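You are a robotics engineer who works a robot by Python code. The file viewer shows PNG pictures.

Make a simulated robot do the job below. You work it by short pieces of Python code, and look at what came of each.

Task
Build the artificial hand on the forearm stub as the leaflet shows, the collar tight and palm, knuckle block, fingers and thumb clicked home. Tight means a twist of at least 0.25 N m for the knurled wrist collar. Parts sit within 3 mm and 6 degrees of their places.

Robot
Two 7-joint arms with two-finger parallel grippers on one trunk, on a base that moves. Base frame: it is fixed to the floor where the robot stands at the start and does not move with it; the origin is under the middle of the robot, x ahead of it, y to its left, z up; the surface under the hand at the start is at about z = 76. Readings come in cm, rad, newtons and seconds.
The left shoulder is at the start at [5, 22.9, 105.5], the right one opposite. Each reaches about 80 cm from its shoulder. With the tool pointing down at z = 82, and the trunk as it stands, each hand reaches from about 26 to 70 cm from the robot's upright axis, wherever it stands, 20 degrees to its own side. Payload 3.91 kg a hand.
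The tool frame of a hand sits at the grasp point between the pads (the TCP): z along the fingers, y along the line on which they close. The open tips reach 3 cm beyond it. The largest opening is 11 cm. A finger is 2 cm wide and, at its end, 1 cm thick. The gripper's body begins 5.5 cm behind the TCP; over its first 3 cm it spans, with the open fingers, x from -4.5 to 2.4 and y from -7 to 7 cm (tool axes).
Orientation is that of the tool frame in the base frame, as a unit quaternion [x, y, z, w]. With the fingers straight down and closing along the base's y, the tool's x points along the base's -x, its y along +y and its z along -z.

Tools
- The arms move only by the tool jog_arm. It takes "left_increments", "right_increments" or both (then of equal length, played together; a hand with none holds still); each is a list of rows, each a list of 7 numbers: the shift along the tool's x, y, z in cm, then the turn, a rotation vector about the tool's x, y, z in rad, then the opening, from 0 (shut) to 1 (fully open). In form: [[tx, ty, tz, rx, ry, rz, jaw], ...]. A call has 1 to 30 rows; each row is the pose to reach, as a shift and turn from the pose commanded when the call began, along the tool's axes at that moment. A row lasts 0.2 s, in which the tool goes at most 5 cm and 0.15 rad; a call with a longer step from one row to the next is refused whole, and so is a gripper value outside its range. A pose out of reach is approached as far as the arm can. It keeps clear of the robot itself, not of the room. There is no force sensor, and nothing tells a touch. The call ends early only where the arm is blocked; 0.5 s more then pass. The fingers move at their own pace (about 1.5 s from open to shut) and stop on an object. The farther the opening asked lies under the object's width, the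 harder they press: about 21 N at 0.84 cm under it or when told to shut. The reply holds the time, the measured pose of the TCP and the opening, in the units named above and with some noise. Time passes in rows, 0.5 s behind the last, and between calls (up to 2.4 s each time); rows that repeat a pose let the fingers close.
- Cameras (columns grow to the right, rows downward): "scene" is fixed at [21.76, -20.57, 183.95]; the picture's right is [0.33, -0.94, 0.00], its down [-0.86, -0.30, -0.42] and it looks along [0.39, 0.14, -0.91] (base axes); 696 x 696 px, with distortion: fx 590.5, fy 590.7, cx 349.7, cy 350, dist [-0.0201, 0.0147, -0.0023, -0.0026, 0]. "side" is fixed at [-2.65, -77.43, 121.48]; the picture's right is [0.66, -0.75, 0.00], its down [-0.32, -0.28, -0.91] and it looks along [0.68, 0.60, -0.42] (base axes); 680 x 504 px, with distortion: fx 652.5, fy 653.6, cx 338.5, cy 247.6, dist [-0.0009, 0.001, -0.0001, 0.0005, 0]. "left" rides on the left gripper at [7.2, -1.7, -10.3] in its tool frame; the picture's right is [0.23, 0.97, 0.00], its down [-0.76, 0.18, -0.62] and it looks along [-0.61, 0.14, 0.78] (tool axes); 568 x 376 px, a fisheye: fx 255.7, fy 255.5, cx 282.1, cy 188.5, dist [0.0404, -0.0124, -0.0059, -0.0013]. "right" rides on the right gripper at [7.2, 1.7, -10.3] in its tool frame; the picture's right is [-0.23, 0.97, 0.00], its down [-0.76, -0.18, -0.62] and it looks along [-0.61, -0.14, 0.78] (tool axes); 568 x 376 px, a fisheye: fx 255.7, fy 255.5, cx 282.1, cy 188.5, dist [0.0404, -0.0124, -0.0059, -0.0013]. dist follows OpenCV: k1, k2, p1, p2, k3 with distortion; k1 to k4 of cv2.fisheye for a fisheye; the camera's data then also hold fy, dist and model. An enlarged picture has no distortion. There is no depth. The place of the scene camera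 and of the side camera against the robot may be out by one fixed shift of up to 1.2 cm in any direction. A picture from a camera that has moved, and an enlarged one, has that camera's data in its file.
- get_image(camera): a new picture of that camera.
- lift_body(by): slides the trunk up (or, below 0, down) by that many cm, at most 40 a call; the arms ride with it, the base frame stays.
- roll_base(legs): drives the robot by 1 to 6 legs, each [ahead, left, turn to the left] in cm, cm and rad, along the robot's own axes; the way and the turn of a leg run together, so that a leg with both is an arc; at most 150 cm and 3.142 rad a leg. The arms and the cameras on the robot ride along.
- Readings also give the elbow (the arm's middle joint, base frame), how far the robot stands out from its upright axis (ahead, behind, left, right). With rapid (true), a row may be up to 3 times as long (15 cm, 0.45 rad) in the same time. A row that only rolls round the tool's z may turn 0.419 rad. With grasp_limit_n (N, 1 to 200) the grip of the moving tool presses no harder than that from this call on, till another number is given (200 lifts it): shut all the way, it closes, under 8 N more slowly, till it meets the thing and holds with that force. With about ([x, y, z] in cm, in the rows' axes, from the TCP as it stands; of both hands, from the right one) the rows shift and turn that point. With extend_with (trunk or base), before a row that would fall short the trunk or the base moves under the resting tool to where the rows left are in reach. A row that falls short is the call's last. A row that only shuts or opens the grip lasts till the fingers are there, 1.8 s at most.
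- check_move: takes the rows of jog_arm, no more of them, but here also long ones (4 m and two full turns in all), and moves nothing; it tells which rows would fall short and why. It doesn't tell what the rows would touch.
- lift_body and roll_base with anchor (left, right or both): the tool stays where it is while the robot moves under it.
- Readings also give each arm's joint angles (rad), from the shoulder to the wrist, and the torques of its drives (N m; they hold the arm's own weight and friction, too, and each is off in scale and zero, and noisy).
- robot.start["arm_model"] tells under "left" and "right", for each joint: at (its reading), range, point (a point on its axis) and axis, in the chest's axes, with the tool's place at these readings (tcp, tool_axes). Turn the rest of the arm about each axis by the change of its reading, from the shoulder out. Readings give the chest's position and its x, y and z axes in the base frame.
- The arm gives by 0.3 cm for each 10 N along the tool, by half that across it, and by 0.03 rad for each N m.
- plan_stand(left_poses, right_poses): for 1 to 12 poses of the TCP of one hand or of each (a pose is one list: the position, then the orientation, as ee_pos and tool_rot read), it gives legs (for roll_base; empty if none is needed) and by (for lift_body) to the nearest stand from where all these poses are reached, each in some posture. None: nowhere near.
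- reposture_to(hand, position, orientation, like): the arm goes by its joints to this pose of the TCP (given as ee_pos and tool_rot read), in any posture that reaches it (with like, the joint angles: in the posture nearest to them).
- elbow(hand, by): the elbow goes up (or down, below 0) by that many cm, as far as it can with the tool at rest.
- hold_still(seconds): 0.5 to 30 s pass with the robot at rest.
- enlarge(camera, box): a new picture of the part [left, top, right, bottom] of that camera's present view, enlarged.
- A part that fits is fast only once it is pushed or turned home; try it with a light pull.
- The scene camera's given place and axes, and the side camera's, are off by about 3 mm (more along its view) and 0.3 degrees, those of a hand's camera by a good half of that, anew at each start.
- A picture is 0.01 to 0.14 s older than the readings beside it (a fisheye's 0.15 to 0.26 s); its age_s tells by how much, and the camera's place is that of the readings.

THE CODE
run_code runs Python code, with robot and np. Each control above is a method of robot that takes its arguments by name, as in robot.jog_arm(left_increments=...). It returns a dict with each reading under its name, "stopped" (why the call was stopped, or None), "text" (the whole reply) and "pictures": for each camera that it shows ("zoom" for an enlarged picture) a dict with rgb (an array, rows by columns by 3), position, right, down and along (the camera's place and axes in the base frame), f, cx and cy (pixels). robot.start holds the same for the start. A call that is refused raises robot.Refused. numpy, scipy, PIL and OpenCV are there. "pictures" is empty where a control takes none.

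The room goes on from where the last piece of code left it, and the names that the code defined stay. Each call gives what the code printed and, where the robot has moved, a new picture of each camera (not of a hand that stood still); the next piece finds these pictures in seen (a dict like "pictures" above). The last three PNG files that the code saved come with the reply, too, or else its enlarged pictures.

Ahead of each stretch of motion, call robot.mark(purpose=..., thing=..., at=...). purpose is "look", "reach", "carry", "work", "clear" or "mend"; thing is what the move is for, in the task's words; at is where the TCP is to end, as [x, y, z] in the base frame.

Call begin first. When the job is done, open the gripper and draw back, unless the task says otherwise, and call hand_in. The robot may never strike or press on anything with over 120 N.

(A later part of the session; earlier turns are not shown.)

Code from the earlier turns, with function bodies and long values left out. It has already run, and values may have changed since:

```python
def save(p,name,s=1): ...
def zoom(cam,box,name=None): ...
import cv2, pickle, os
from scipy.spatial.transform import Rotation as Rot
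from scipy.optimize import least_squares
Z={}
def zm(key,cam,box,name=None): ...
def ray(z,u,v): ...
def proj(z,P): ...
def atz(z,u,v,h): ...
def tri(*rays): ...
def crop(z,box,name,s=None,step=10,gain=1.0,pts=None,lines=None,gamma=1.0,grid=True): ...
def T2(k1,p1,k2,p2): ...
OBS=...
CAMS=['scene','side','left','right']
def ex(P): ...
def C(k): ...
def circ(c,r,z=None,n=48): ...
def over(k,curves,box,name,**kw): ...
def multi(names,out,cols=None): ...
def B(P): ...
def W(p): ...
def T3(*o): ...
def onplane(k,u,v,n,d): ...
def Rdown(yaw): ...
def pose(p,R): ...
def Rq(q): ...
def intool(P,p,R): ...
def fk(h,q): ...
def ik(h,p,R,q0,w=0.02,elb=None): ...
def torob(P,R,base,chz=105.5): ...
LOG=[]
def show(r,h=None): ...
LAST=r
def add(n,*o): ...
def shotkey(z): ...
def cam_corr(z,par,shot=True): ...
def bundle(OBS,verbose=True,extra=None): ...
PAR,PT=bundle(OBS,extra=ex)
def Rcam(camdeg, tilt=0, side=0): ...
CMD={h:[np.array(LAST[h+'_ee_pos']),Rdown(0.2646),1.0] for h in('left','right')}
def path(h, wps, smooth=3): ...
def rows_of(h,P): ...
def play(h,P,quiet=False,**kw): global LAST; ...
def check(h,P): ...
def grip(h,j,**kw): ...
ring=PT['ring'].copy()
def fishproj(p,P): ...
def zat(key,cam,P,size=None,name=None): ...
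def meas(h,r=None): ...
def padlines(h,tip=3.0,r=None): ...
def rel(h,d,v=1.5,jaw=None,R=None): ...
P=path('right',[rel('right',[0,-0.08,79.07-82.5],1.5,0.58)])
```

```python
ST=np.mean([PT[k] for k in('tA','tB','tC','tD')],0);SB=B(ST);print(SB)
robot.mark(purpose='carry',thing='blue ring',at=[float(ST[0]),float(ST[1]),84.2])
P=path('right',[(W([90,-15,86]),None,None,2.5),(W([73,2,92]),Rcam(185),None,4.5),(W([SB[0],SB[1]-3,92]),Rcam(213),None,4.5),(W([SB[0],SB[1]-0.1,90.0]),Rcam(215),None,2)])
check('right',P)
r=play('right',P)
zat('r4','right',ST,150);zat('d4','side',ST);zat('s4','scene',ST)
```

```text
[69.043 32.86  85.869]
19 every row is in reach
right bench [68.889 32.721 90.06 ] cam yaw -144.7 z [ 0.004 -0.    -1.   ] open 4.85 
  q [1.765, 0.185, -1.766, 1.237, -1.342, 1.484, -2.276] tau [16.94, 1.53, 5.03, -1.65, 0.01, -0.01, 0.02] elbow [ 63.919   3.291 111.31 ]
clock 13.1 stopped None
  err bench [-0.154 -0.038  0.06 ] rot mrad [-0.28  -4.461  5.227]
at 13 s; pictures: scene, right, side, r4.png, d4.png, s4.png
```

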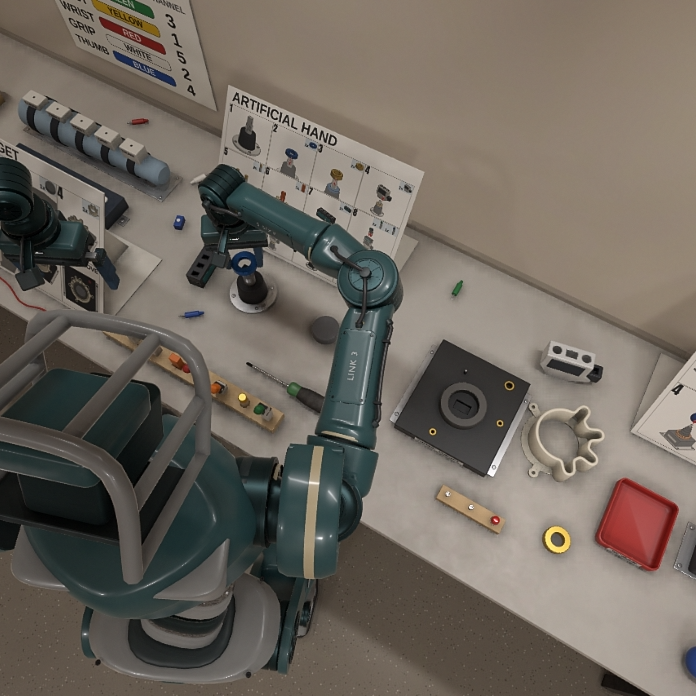

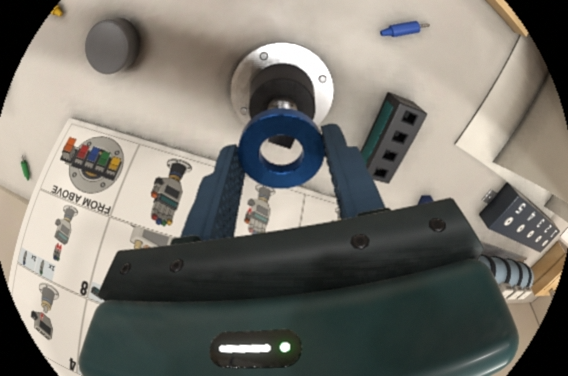

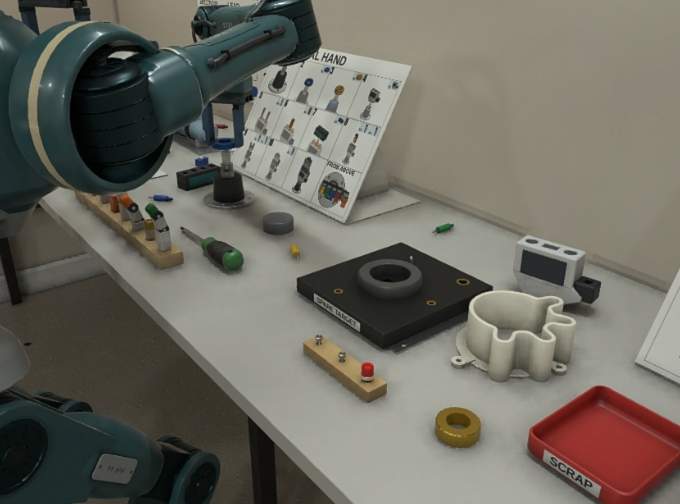

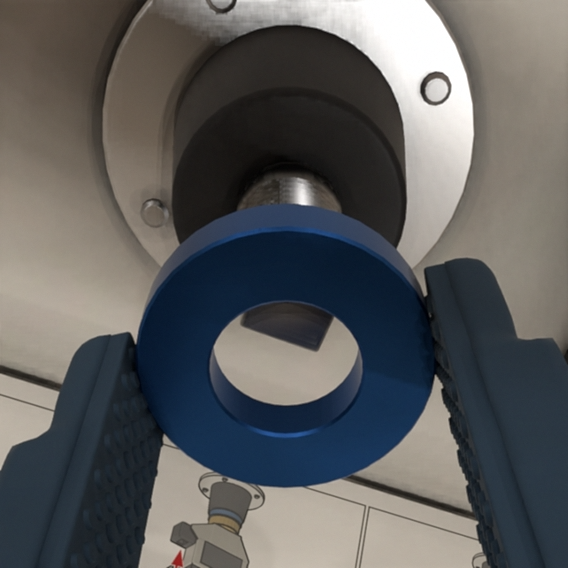

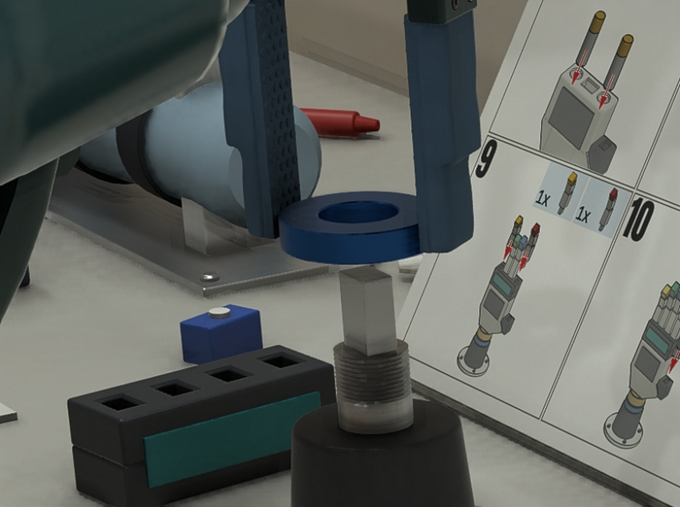

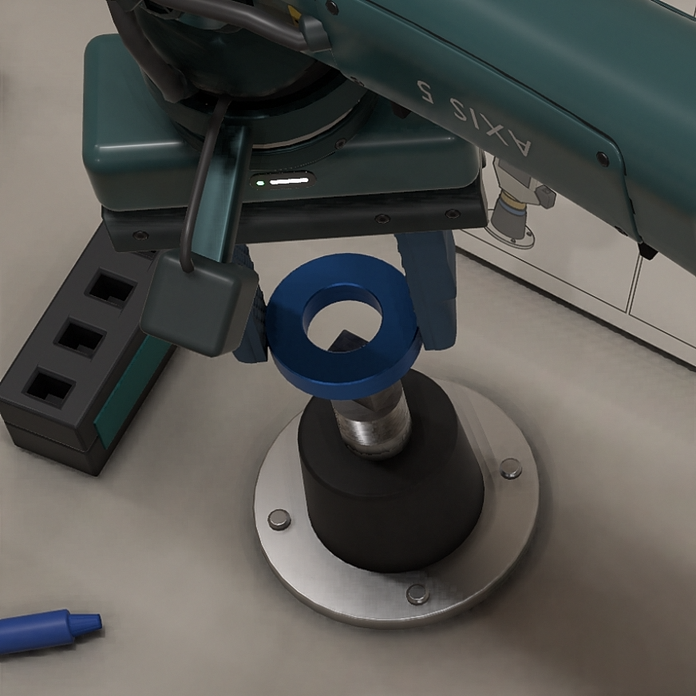

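```python
from scipy.ndimage import map_coordinates, gaussian_filter
def edgefit(model,x0,keys,rng=(6,4,3,2.5),sig=None,verbose=True,cams=None,thr=2.0):
    # model(x,key)-> list of 3D polylines (dense); fits x to colour edges
    x=np.array(x0,float);ims={k:gaussian_filter(255*(Z[k]['rgb']/255.)**0.7,(0.8,0.8,0)) for k in keys}
    cams=cams or {};cs={k:cams.get(k) or C(k) for k in keys}
    for R_ in rng:
        data=[]
        for k in keys:
            for li,L in enumerate(model(x,k)):
                uv=proj(cs[k],L);t=np.gradient(uv,axis=0);t/=np.linalg.norm(t,axis=1)[:,None]+1e-9;n=np.c_[-t[:,1],t[:,0]]
                s=np.arange(-R_-1,R_+1.01,0.25);G=uv[:,None]+s[None,:,None]*n[:,None]
                I=np.stack([map_coordinates(ims[k][...,c],[G[...,1],G[...,0]],order=1,mode='nearest') for c in range(3)],-1)
                g=np.linalg.norm(I[:,4:]-I[:,:-4],axis=2);ss=s[2:-2]
                i=np.argmax(g*np.exp(-0.5*(ss/(1.5*R_))**2),1);gm=g[np.arange(len(i)),i]
                ok=(i>0)&(i<len(ss)-1)&(gm>thr)&(uv[:,0]>3)&(uv[:,1]>3)&(uv[:,0]<ims[k].shape[1]-4)&(uv[:,1]<ims[k].shape[0]-4)
                data.append((k,li,ok,uv+ss[i][:,None]*n,n))
        def res(xx):
            M={k:model(xx,k) for k in keys}
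            r=[np.sum((proj(cs[k],M[k][li])-q)*n,1)[ok] for k,li,ok,q,n in data]
            if sig is not None: r.append((xx-np.array(x0))/np.array(sig))
            return np.concatenate(r)
        s_=least_squares(res,x,loss='cauchy',f_scale=0.7,x_scale='jac');x=s_.x
    if verbose: print('fit',x,'median px',round(float(np.median(np.abs(s_.fun))),2),'n',len(s_.fun))
    return x
def arc(c,r,a0,a1,n=40,R=None):
    t=np.radians(np.linspace(a0,a1,n));L=np.c_[r*np.cos(t),r*np.sin(t),np.zeros(n)]
    return np.array(c)+(L if R is None else L@R.T)
def azim(k,P):
    d=C(k)['position']-P;return np.degrees(np.arctan2(d[1],d[0]))
def ringmodel(x,k):
    c=W(x[:3]);a=azim(k,c)
    return [arc(c-[0,0,0.03],2.48,a+110,a+250),arc(c-[0,0,0.96],2.48,a-55,a+55),arc(c-[0,0,.02],x[3],a-70,a+70)]
x=edgefit(ringmodel,[68.9,32.72,87.8,1.29],['s4','d4'],rng=(8,5,3,2))
print('ring - stub',x[:3]-SB, 'in tool',intool(W(x[:3]),*meas('right')[:2]))
over('s4',ringmodel(x,'s4'),[230,220,470,480],'a.png',s=3,grid=False,gamma=.7)
over('d4',ringmodel(x,'d4'),[240,160,480,420],'b.png',s=3,grid=False,gamma=.7)
multi(['a.png','b.png'],'m1.png')
over('r4',ringmodel(x,'r4')+[np.array([PT[k] for k in('tA','tB','tC','tD','tA')])]+[circ(PT[k],0.3) for k in('fs1','fs2','fs3')],[80,0,500,500],'m2.png',s=2,grid=False,gamma=.7)
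```

```text
fit [68.956 32.89  87.9    1.28 ] median px 0.28 n 233
ring - stub [-0.087  0.03   2.031] in tool [-0.145  0.105  2.161]
at 13 s; pictures: m1.png, m2.png
```

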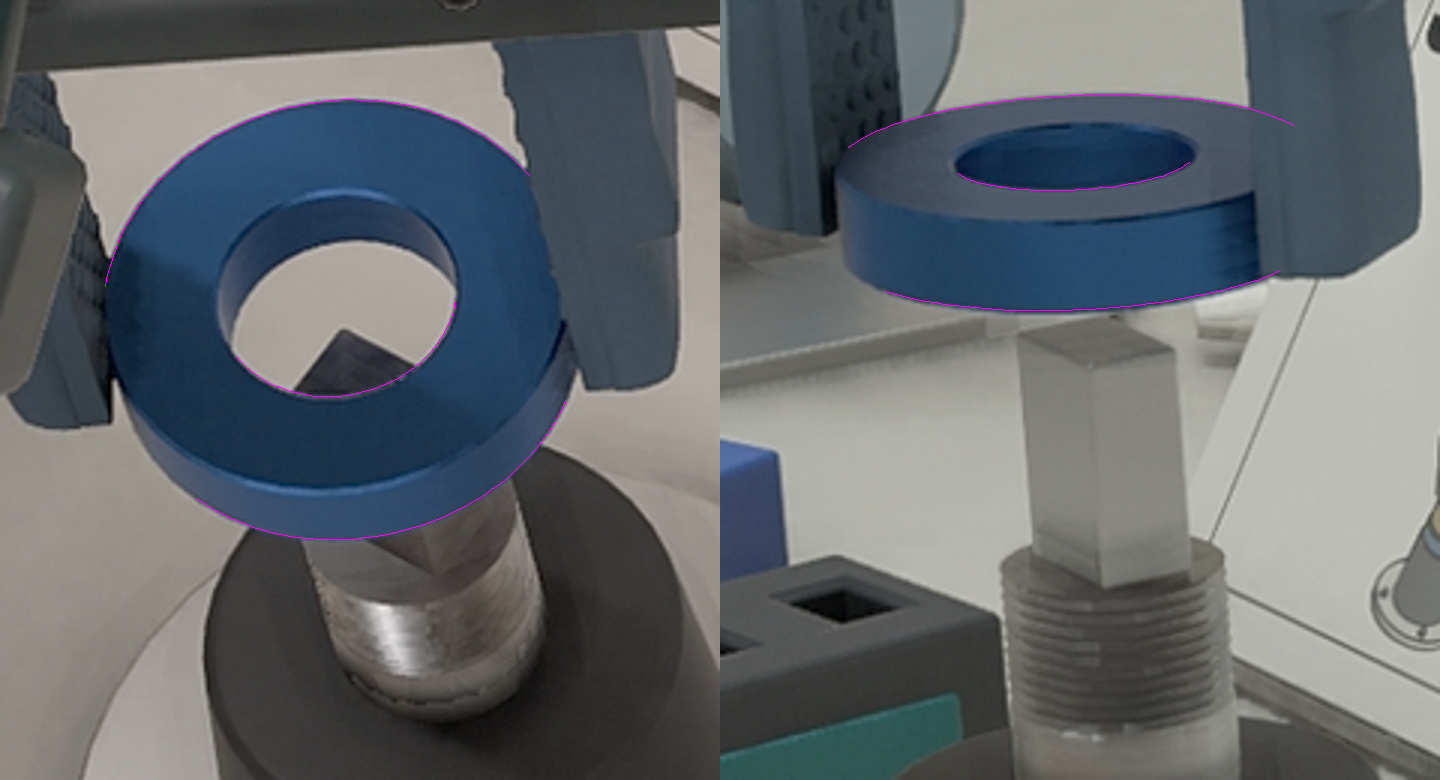

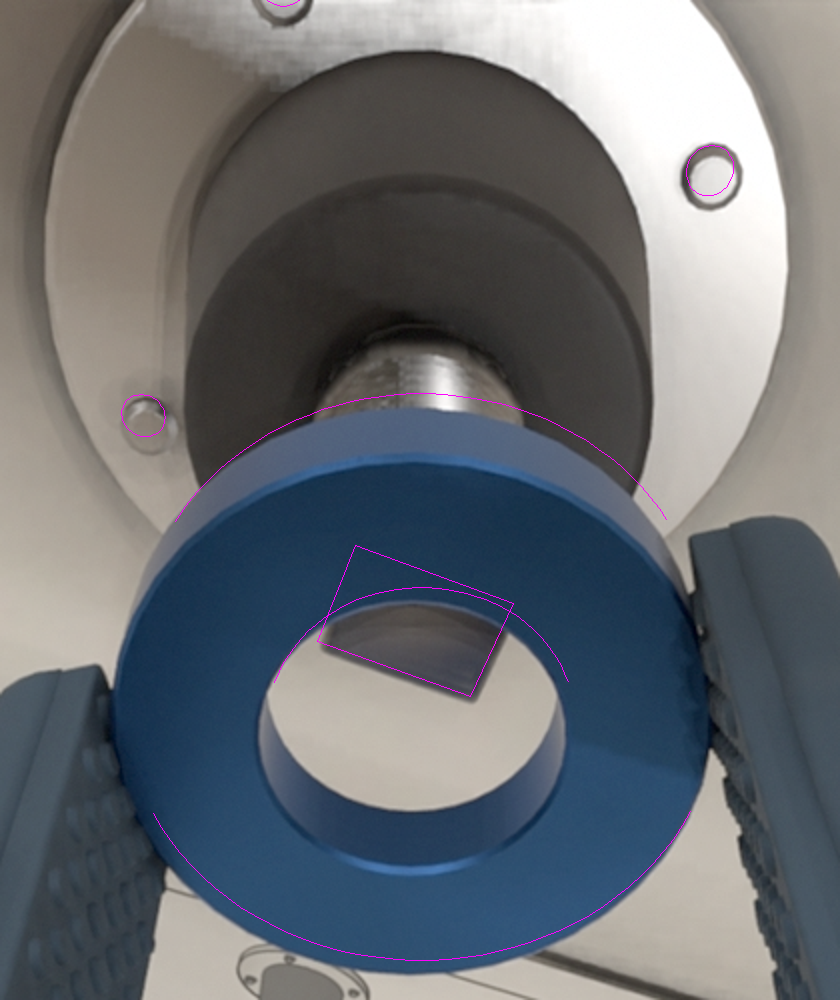

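```python
zm('r4b','right',[225,30,340,125]);zm('r4c','right',[355,85,450,190]);zm('r4d','right',[360,0,455,70])
```

```text
at 13 s; pictures: r4b.png, r4c.png, r4d.png
```

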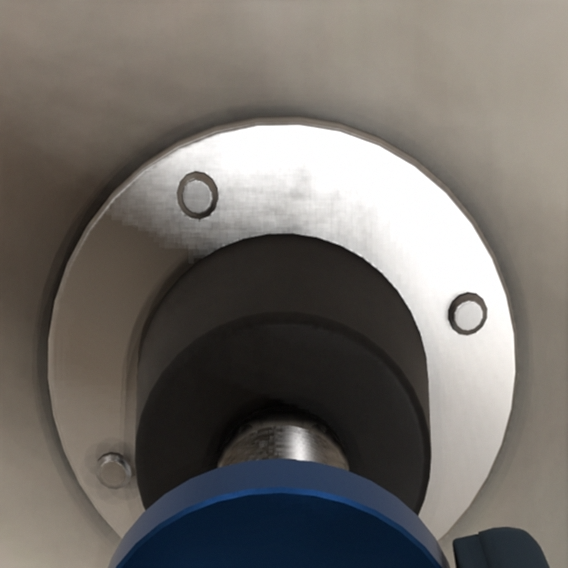

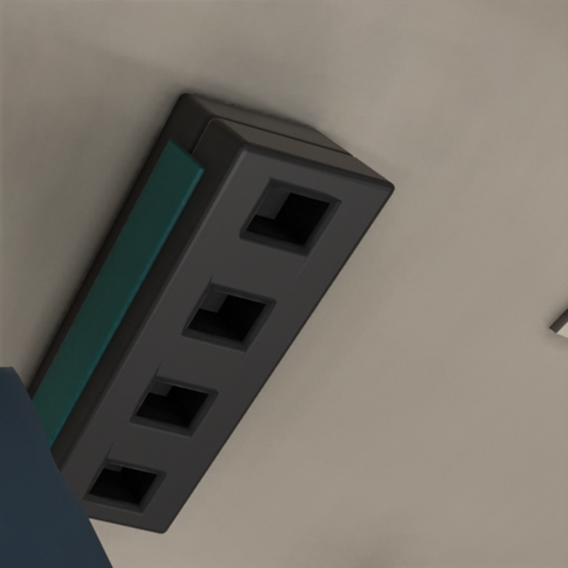

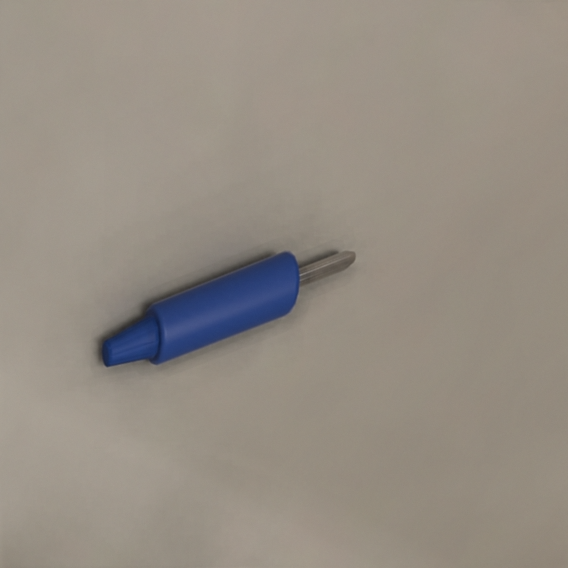

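```python
add('fs2',('r4b',197.5,196));add('fs1',('r4b',466.5,315.5));add('fs3',('r4b',112.5,471))
add('tA',('r4',317,350.5));add('tB',('r4',240.5,324))
add('k1',('r4c',290,218));add('k2',('r4c',229,318.5));add('k3',('r4c',174,407.5));add('k4',('r4c',125.5,488))
add('plugt',('r4d',354.5,255.5));add('plugb',('r4d',107,353))
MOUNT={}
for h,k in(('left','l_fin'),('right','r_p')):
    z=Z[k];R0=np.diag([-1.,1,-1]);Rc=np.c_[z['right'],z['down'],z['along']]
    sgn=1 if h=='right' else -1
    al=np.array([-0.607,-0.1425*sgn,0.7815]);al/=np.linalg.norm(al);ri=np.array([-0.2285*sgn,0.9735,0]);ri-=al*(al@ri);ri/=np.linalg.norm(ri)
    MOUNT[h]=(np.array([7.22,1.695*sgn,-10.32]),np.c_[ri,np.cross(al,ri),al])
def toolof(z):
    m,Rm=MOUNT[z['cam']];Rc=np.c_[z['right'],z['down'],z['along']];U,_,Vt=np.linalg.svd(Rc);Rt=U@Vt@Rm.T
    return np.array(z['position'])-Rt@m,Rt
for k,r_ in(('r2_ring',LOG[0][2]),('r3_ring',LOG[2][2]),('r4',LOG[3][2])):
    p,R=toolof(Z[k]);print(k,intool(p,np.array(r_['right_ee_pos']),Rq(r_['right_tool_rot'])),1000*Rot.from_matrix(Rq(r_['right_tool_rot']).T@R).as_rotvec())
TOBS=[('l_fin',1,-1,11,490,120),('l_fin',-1,-1,11,491,226),('l1_k',1,-1,11,269,162),('l1_k',-1,-1,11,269,320),('l0a',1,1,11,541,272),('l0a',-1,1,11,510,335),
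      ('r1_stub',1,1,11,281,340),('r1_stub',-1,1,11,282,498),('r2_f',1,-1,7.27,81.5,262),('r2_f',-1,-1,7.27,111,327.5),('r2_f',1,1,7.27,399,193)]
def bundle(OBS,verbose=True,extra=None):
    names=list(OBS)
    keys=sorted({k for n in names for k,_,_ in OBS[n]})
    shots=sorted({shotkey(Z[k]) for k in keys if Z[k]['cam'] in('left','right')})
    ns=len(shots)
    P0=np.array([PT[n] if n in PT else tri(*[ray(C(k),u,v) for k,u,v in OBS[n]])[0] for n in names])
    byk={k:[(i,u,v) for i,n in enumerate(names) for kk,u,v in OBS[n] if kk==k] for k in keys}
    byk={k:(np.array([a[0] for a in v]),np.array([a[1:] for a in v])) for k,v in byk.items()}
    TT={k:toolof(Z[k]) for k,*_ in TOBS}
    def unpack(x):
        par={c:(x[6*i:6*i+3],x[6*i+3:6*i+6]) for i,c in enumerate(CAMS)};par['shift']=x[24:27];par['pad']=x[27:30]
        par['shots']={s:x[30+6*i:36+6*i] for i,s in enumerate(shots)}
        return par,x[30+6*ns:].reshape(-1,3)
    def tres(par):
        r=[];w,d,e=par['pad']
        for k,sx,sy,o,u,v in TOBS:
            p,R=TT[k];r.append(proj(cam_corr(Z[k],par,False),p+R@[sx*(0.98+w),sy*(o/2+0.07+d),2.98+e])-[u,v])
        return np.array(r)
    def res(x):
        par,P=unpack(x);r=[]
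        for k in keys:
            i,uv=byk[k];r.append(((np.atleast_2d(proj(cam_corr(Z[k],par),P[i]))-uv)/1.0).ravel())
        for c in CAMS:
            sp,sr=(0.25,0.004) if c in('scene','side') else (0.13,0.0025)
            r+=[par[c][0]/sp,par[c][1]/sr]
        r+=[par['shift']/0.6,par['pad']/0.04,tres(par).ravel()/1.5]
        for s in shots: r+=[par['shots'][s][:3]/0.05,par['shots'][s][3:]/0.001]
        if extra: r.append(np.array(extra(dict(zip(names,P)))))
        return np.concatenate(r)
    s=least_squares(res,np.r_[np.zeros(30+6*ns),P0.ravel()],loss='soft_l1',f_scale=2,x_scale='jac')
    par,P=unpack(s.x);P=dict(zip(names,P))
    if verbose:
        print({k:v for k,v in par.items() if k!='shots'});print(np.round(tres(par),1).tolist())
        for k,v in par['shots'].items(): print(k[0],np.array(k[1:4]),v[:3],v[3:]*1000)
        for n in names:
            e=[(k,np.round(proj(cam_corr(Z[k],par),P[n])-[u,v],1).tolist()) for k,u,v in OBS[n]]
            print(n,B(P[n]),[a for a in e if np.abs(a[1]).max()>1.2])
    return par,P
PAR,PT=bundle(OBS,extra=ex)
ST=np.mean([PT[k] for k in('tA','tB','tC','tD')],0);SB=B(ST);print('stub',SB)
for ks in(['s4','d4'],['r4'],['s4','d4','r4']):
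    x=edgefit(ringmodel,[68.97,32.87,87.87,1.28],ks,rng=(8,5,3,2));print(ks,'ring - stub',x[:3]-SB)
```

```text
r2_ring [0.08  0.143 0.078] [-0.885  0.978 -2.305]
r3_ring [ 0.079  0.046 -0.039] [-3.253  1.924 -1.246]
r4 [-0.162  0.074 -0.168] [-0.653  1.419  0.943]
{'scene': (array([ 0.044,  0.046, -0.16 ]), array([-0.001,  0.002, -0.005])), 'side': (array([-0.065,  0.001,  0.158]), array([ 0.002, -0.003, -0.001])), 'left': (array([-0.067,  0.004,  0.073]), array([-0.001,  0.001, -0.001])), 'right': (array([ 0.045, -0.168, -0.032]), array([ 0.001, -0.001,  0.002])), 'shift': array([-0.143,  0.375,  0.327]), 'pad': array([-0.003,  0.015, -0.01 ])}
[[0.5, -0.4], [-0.3, 1.0], [-0.0, -0.7], [0.3, 1.2], [0.2, -1.1], [-3.1, -0.5], [1.1, 0.9], [0.3, -3.7], [-0.4, 0.7], [-0.3, 0.7], [-1.6, 0.9]]
left [ 29.56  17.67 117.26] [ 0.032 -0.006  0.019] [ 0.054 -0.739 -0.366]
left [ 46.6   32.28 117.34] [-0.086  0.021 -0.002] [0.224 0.865 0.518]
right [ 32.3  -11.54 123.32] [-0.003  0.026 -0.003] [ 0.794 -0.009  0.831]
right [ 56.63   4.83 123.32] [ 0.045 -0.016  0.01 ] [-0.533 -2.364  0.434]
right [ 66.66  17.76 100.53] [-0.002 -0.028 -0.026] [-0.267  1.556 -4.428]
tA [69.434 33.616 85.918] []
tB [69.442 32.072 85.916] []
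tC [68.417 32.069 85.916] []
tD [68.412 33.622 85.912] []
fs1 [66.046 35.727 76.744] []
fs2 [66.044 29.956 76.74 ] [('r1_stub', [-0.1, 1.5])]
fs3 [71.83  29.939 76.739] []
k1 [65.263 44.322 79.333] []
k2 [67.458 44.602 79.339] [('r1_stub', [1.4, -0.2])]
k3 [69.641 44.882 79.339] []
k4 [71.822 45.169 79.337] []
pin2 [47.334 19.785 81.409] [('s_r2', [-1.5, 0.8]), ('d_r2', [1.5, -0.1])]
pin1 [47.389 51.008 81.411] [('d_r1', [4.2, -0.5])]
sdtip [54.741 24.805 76.54 ] []
plugb [59.664 38.754 76.6  ] [('d_r1', [-2.2, 0.4]), ('r_r1', [0.1, 1.3])]
plugt [56.291 42.663 76.585] [('s_stub', [0.3, 1.7])]
g1 [ 60.215 -13.613  78.565] []
g2 [ 68.011 -23.784  78.569] []
g3 [ 75.851 -22.212  78.563] []
gp [ 73.874 -13.635  79.816] []
col [ 54.186 -41.48   77.562] []
sc1 [ 51.362 -21.189  78.6  ] []
sc2 [ 51.351 -25.794  78.604] []
ph1 [ 84.349 -26.743  84.137] []
ph2 [ 85.409 -32.234  84.139] []
ring [ 91.103 -15.227  76.941] []
stub [68.926 32.845 85.916]
fit [68.845 32.878 87.942  1.28 ] median px 0.26 n 233
['s4', 'd4'] ring - stub [-0.081  0.034  2.026]
fit [68.927 32.78  87.943  1.275] median px 0.25 n 119
['r4'] ring - stub [ 0.    -0.065  2.028]
fit [68.914 32.778 87.959  1.271] median px 0.54 n 316
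['s4', 'd4', 'r4'] ring - stub [-0.012 -0.066  2.044]
at 13 s; pictures: none, as the robot has not moved
```

```python
print([ (k,proj(C('s4'),PT[k])) for k in('fs1','fs2','fs3','tA')],[ (k,proj(C('d4'),PT[k])) for k in('tA','tB','tC','tD')])
g=robot.get_image(camera='right');print(g.keys(),g['text'],{k:v for k,v in g['pictures']['right'].items() if k!='rgb'})
zat('r5','right',ST,150);zat('d5','side',ST);zat('s5','scene',ST)
print(Z['r4']['position'],Z['r5']['position'],Z['r4']['age_s'],Z['r5']['age_s'],Z['r4']['cx'],Z['r5']['cx'])
for ks in(['s5','d5'],['r5']):
    x=edgefit(ringmodel,[68.9,32.85,87.9,1.28],ks,rng=(8,5,3,2));print(ks,'ring - stub',x[:3]-SB)
ten=np.array([PT[k] for k in('tA','tB','tC','tD','tA')])
stubl=[ten,circ(ST,1.2,ST[2]-2.5),circ(ST,1.2,ST[2]-4.95)]+[circ(PT[k],0.3) for k in('fs1','fs2','fs3')]
over('s5',stubl,[250,300,550,630],'a.png',s=3,grid=False,gamma=.7)
over('d5',stubl,[290,240,440,450],'b.png',s=4,grid=False,gamma=.7)
multi(['a.png','b.png'],'m1.png')
over('r5',ringmodel(x,'r5')+stubl,[80,0,500,500],'m2.png',s=2,grid=False,gamma=.7)
for n in('r5','d5','s5'): os.remove(n+'.png')
```

```text
[('fs1', array([279.36 , 517.892])), ('fs2', array([417.125, 591.952])), ('fs3', array([510.15 , 466.864])), ('tA', array([343.171, 328.567]))] [('tA', array([367.116, 265.054])), ('tB', array([391.117, 276.024])), ('tC', array([362.485, 281.777])), ('tD', array([338.615, 270.811]))]
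dict_keys(['stopped', 'text', 'taken', 'pictures']) taken {'position': array([ 66.66,  17.76, 100.53]), 'right': array([-0.192,  0.981, -0.002]), 'down': array([0.765, 0.151, 0.626]), 'along': array([ 0.614,  0.119, -0.78 ]), 'f': 255.7, 'cx': 282.1, 'cy': 188.5, 'fy': 255.5, 'dist': array([ 0.04 , -0.012, -0.006, -0.001]), 'model': 'fisheye', 'age_s': 0.235}
[ 66.66  17.76 100.53] [ 66.66  17.76 100.53] 0.235 0.235 288.4 284.3
fit [68.844 32.879 87.942  1.279] median px 0.27 n 233
['s5', 'd5'] ring - stub [-0.082  0.035  2.026]
fit [68.924 32.782 87.955  1.274] median px 0.25 n 119
['r5'] ring - stub [-0.003 -0.063  2.039]
at 13 s; pictures: m1.png, m2.png
```

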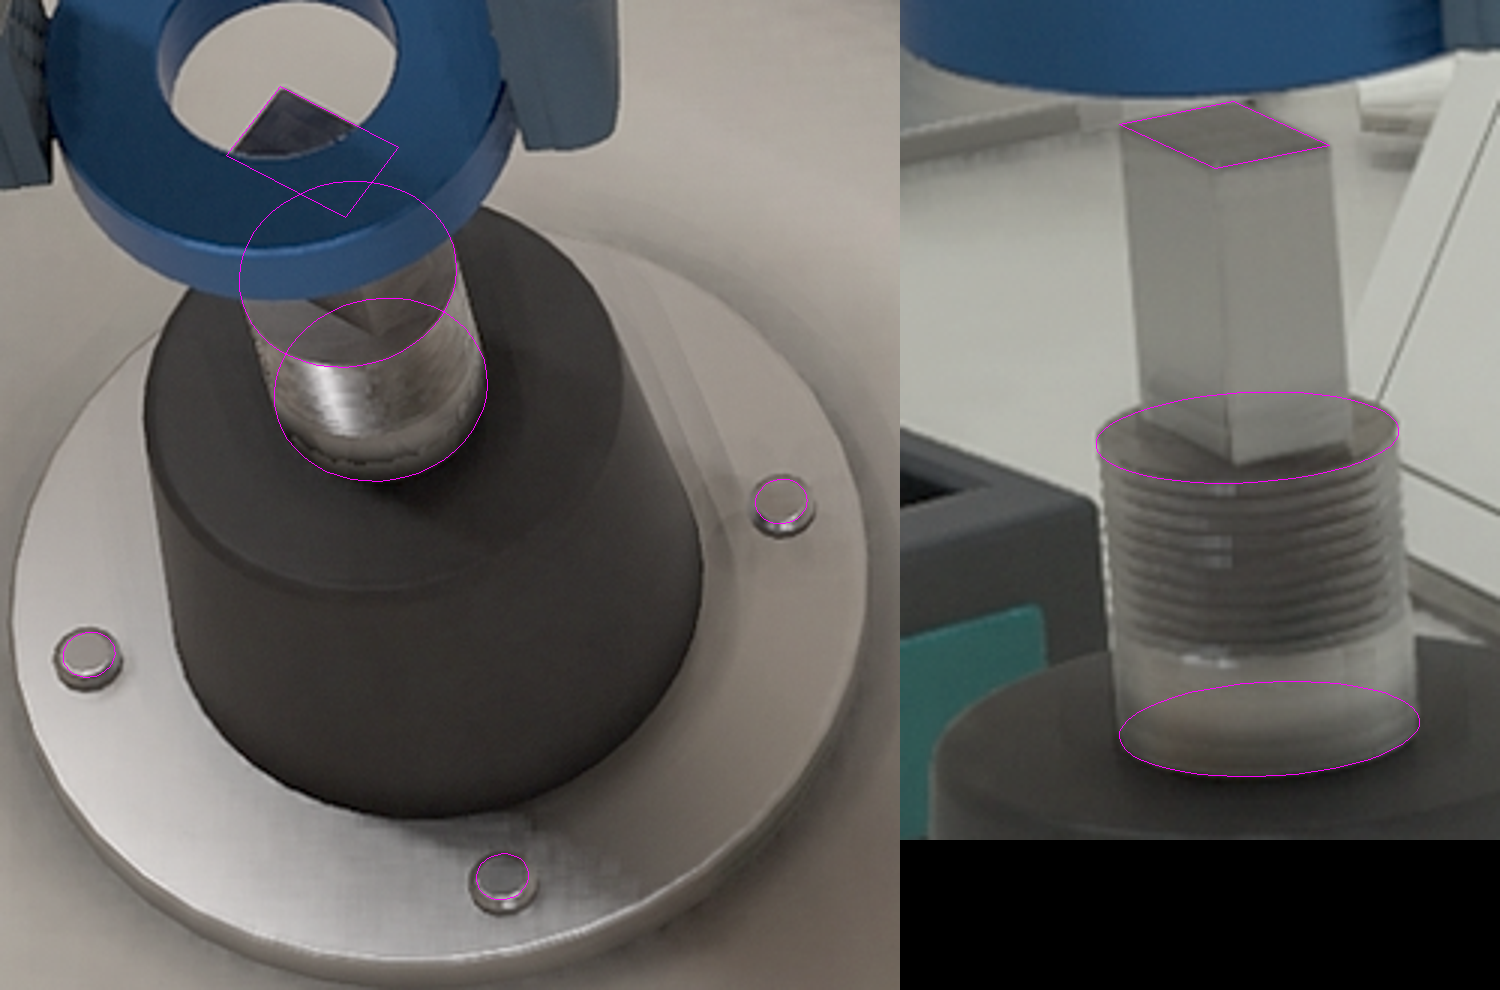

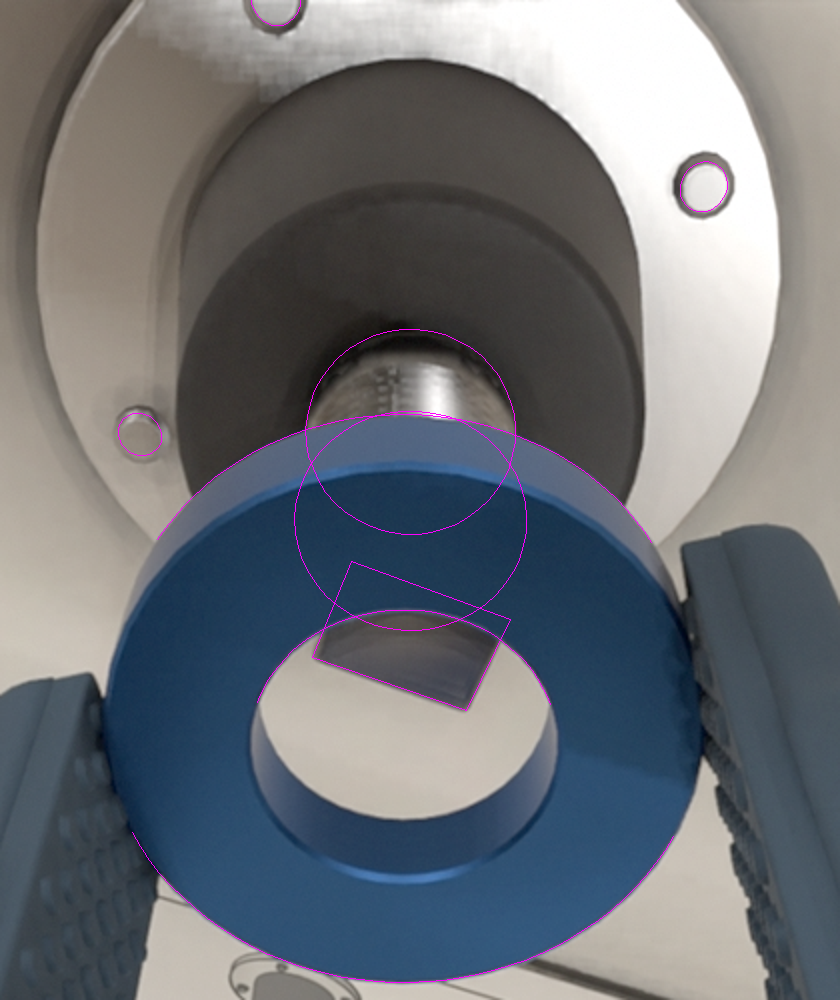

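```python
def go(h,wps,dwell=0,smooth=3,**kw):
    P=path(h,wps,smooth);P+=[P[-1]]*dwell
    return play(h,P,**kw)
def clean():
    for f in os.listdir('.'):
        if f.endswith('.png') and not f[0].isdigit(): os.remove(f)
r=go('right',[rel('right',[0.08,-0.035,-3.2],1.2)],dwell=1)
zat('r6','right',ST,150,'a.png');zat('d6','side',ST,name='a.png');zat('s6','scene',ST,name='a.png')
for ks in(['s6','d6'],['r6']):
    x=edgefit(ringmodel,[68.92,32.85,84.74,1.28],ks,rng=(8,5,3,2));print(ks,'ring - stub',x[:3]-SB)
    if ks[0]=='s6': xr=x
over('s6',stubl+ringmodel(xr,'s6'),[250,280,550,630],'a.png',s=2,grid=False,gamma=.7)
over('d6',stubl+ringmodel(xr,'d6'),[260,220,480,450],'b.png',s=3,grid=False,gamma=.7)
multi(['a.png','b.png'],'m1.png')
over('r6',ringmodel(x,'r6')+stubl,[80,0,500,500],'m2.png',s=2,grid=False,gamma=.7)
```

```text
right bench [69.097 32.802 86.84 ] cam yaw -144.81 z [ 0.004  0.002 -1.   ] open 4.85 
  q [1.71, 0.185, -1.791, 1.241, -1.379, 1.433, -2.272] tau [16.84, 0.09, 5.1, -1.96, 0.05, 0.06, -0.03] elbow [ 64.427   3.298 109.46 ]
clock 14.5 stopped None
  err bench [-0.025  0.078  0.04 ] rot mrad [ 1.561 -3.682  3.273]
fit [68.973 32.831 84.731  1.283] median px 0.25 n 223
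['s6', 'd6'] ring - stub [ 0.046 -0.014 -1.184]
fit [68.961 32.773 84.735  1.267] median px 0.22 n 117
['r6'] ring - stub [ 0.034 -0.072 -1.18 ]
at 15 s; pictures: scene, right, side, m1.png, m2.png
```

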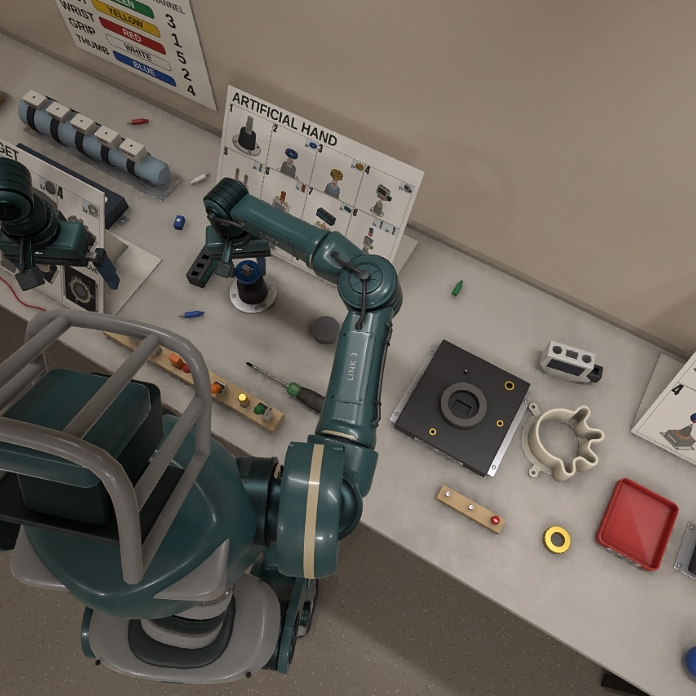

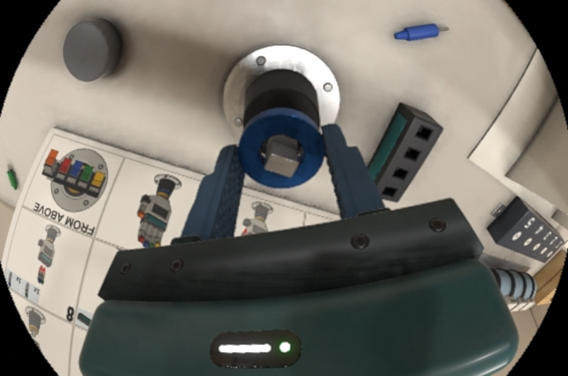

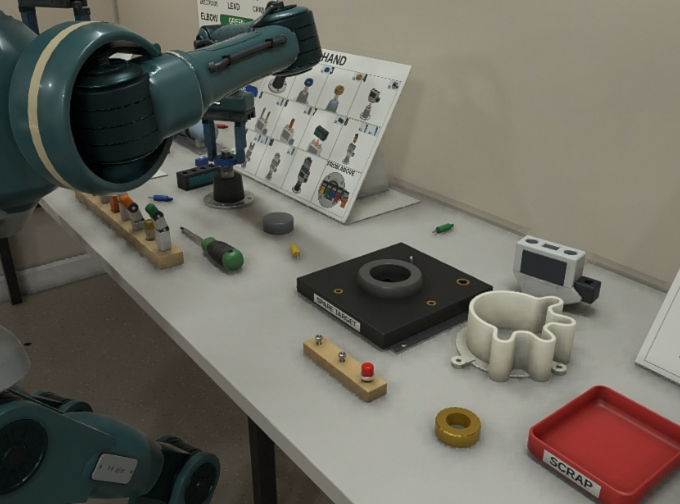

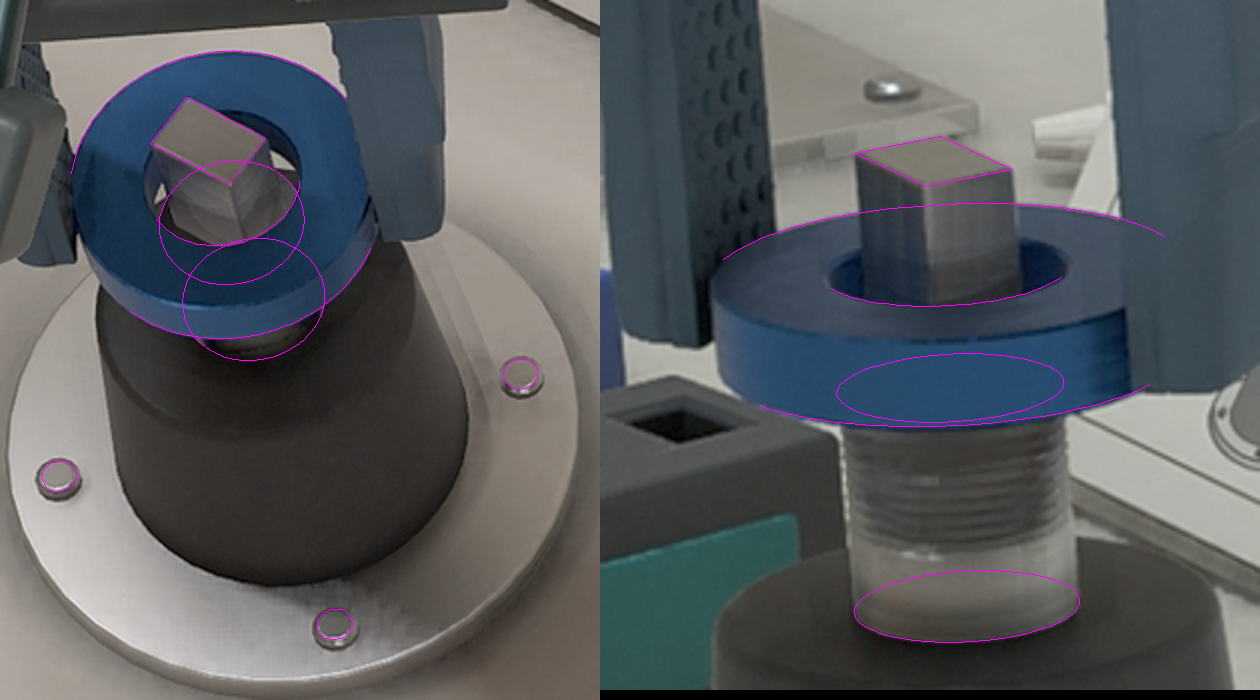

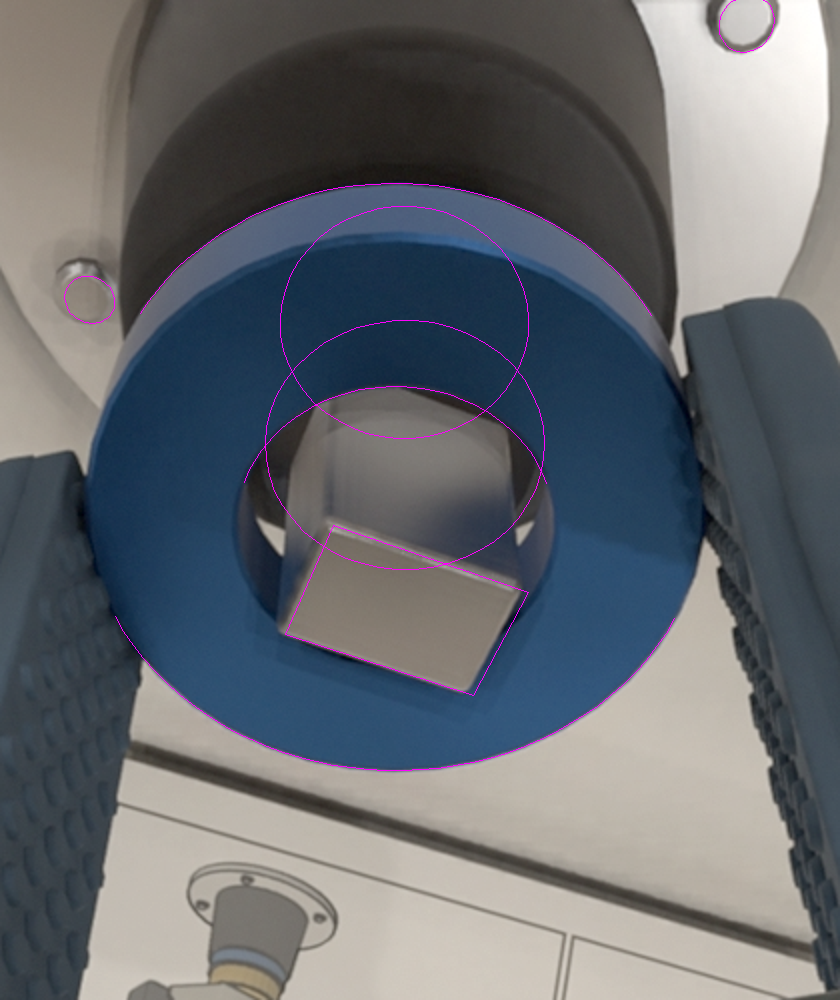

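```python
clean()
r=go('right',[rel('right',[-0.035,0.02,-0.25],0.3),rel('right',[-0.035,0.02,-2.78],0.7)],smooth=2)
zat('d7','side',ST-[0,0,2],name='d7.png');zat('s7','scene',ST,name='s7.png')
x=edgefit(ringmodel,[68.92,32.85,81.97,1.28],['s7','d7'],rng=(5,3,2));print('ring - stub',x[:3]-SB)
```

```text
right bench [68.957 32.897 84.19 ] cam yaw -144.92 z [ 0.003 -0.003 -1.   ] open 4.85 
  q [1.682, 0.175, -1.834, 1.23, -1.384, 1.381, -2.276] tau [16.77, 0.29, 5.11, -2.4, -0.39, -0.58, 0.0] elbow [ 64.589   3.879 108.51 ]
clock 16.1 stopped None
  err bench [-0.131  0.153  0.17 ] rot mrad [-2.902 -3.402  1.318]
fit [68.939 32.884 82.02   1.276] median px 0.25 n 221
ring - stub [ 0.012  0.04  -3.895]
at 16 s; pictures: scene, right, side, d7.png, s7.png
```

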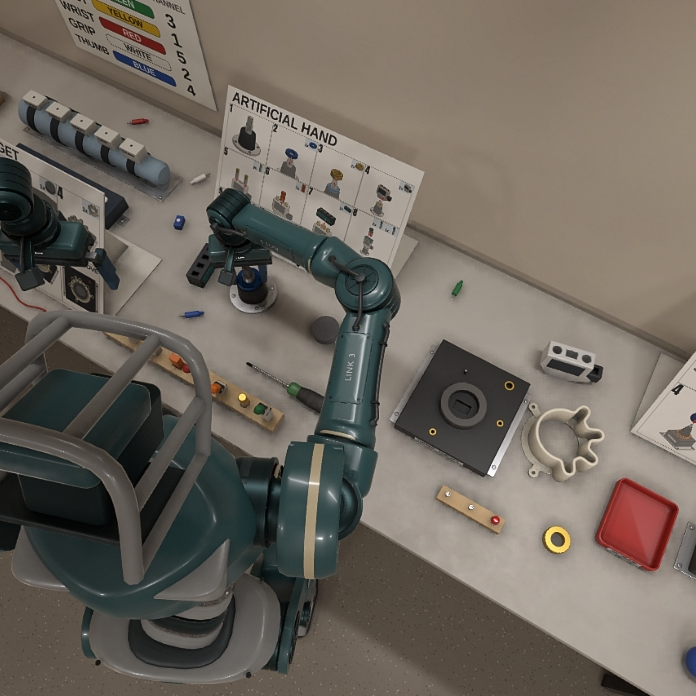

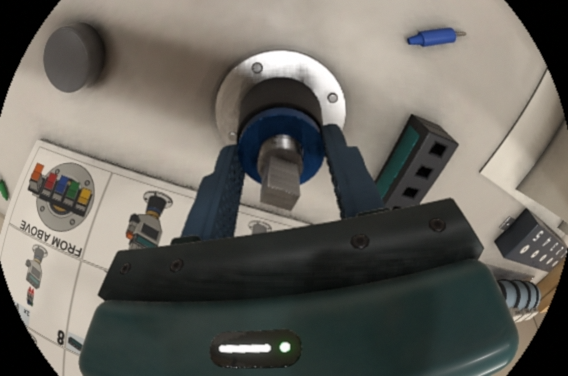

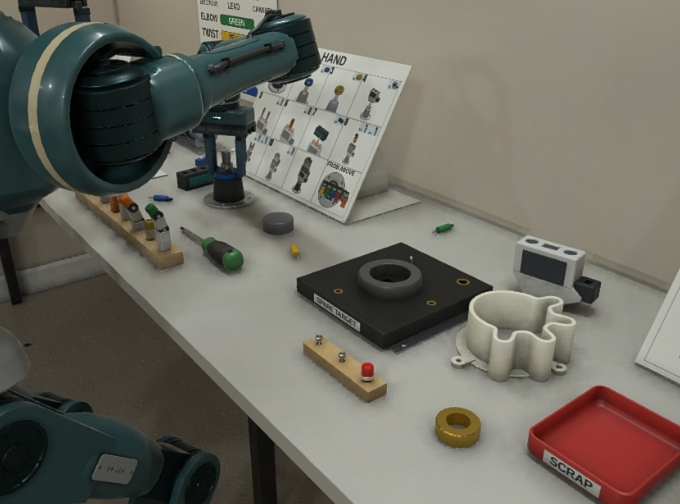

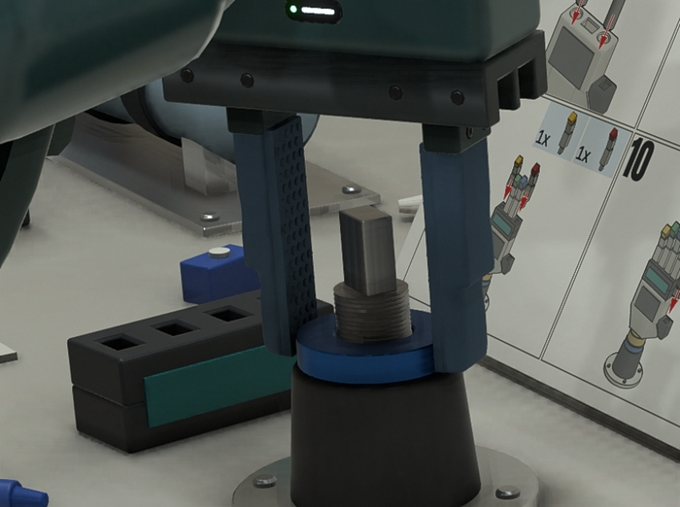

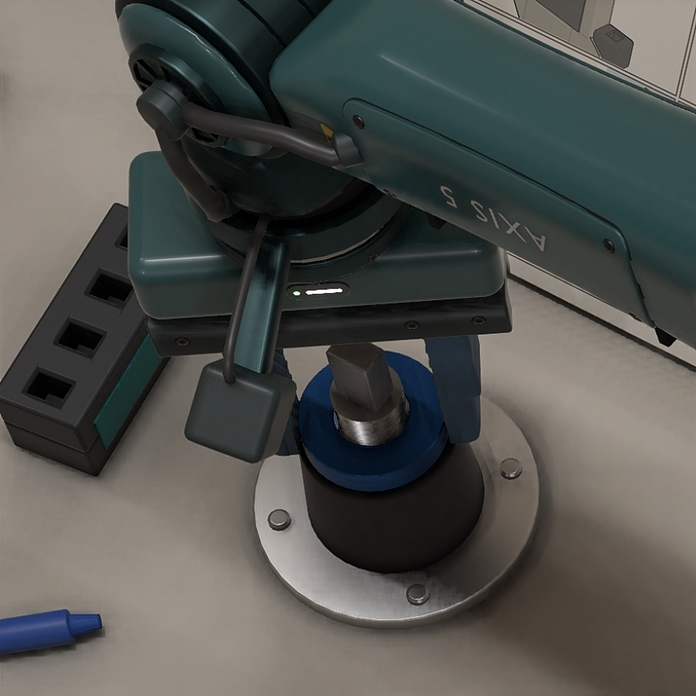

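```python
clean()
col=PT['col'].copy();CB=B(col)
OFF=np.array([0,0,0.])
robot.mark(purpose='clear',thing='blue ring',at=[float(ST[0]),float(ST[1]),91])
r=grip('right',0.6,quiet=True)
robot.mark(purpose='reach',thing='wrist collar',at=[float(col[0]),float(col[1]),79.3])
P=path('right',[(W([SB[0],SB[1],91.5]),None,None,2.5),(W([67,-5,93]),Rcam(175),None,4.8),(W([CB[0]+0.5,CB[1]+2,88]),Rcam(135),None,4.8),(W([CB[0],CB[1]-0.1,82.0]),Rcam(132),0.58,2.5)])
check('right',P)
r=play('right',P+[P[-1]])
zat('r8','right',col,110);zat('d8','side',col+[0,0,2],140);zat('s8','scene',col)
```

```text
24 every row is in reach
right bench [ 54.112 -41.415  82.09 ] cam yaw 131.97 z [ 0.001  0.002 -1.   ] open 6.4 
  q [1.669, 2.445, -1.7, 1.861, -1.658, 1.529, -2.424] tau [-5.13, -0.64, 5.63, 0.19, 0.02, 0.03, 0.01] elbow [ 24.52  -35.713 102.41 ]
clock 22.3 stopped None
  err bench [-0.074  0.165  0.09 ] rot mrad [ 1.897 -0.636 -0.485]
at 22 s; pictures: scene, right, side, r8.png, d8.png, s8.png
```

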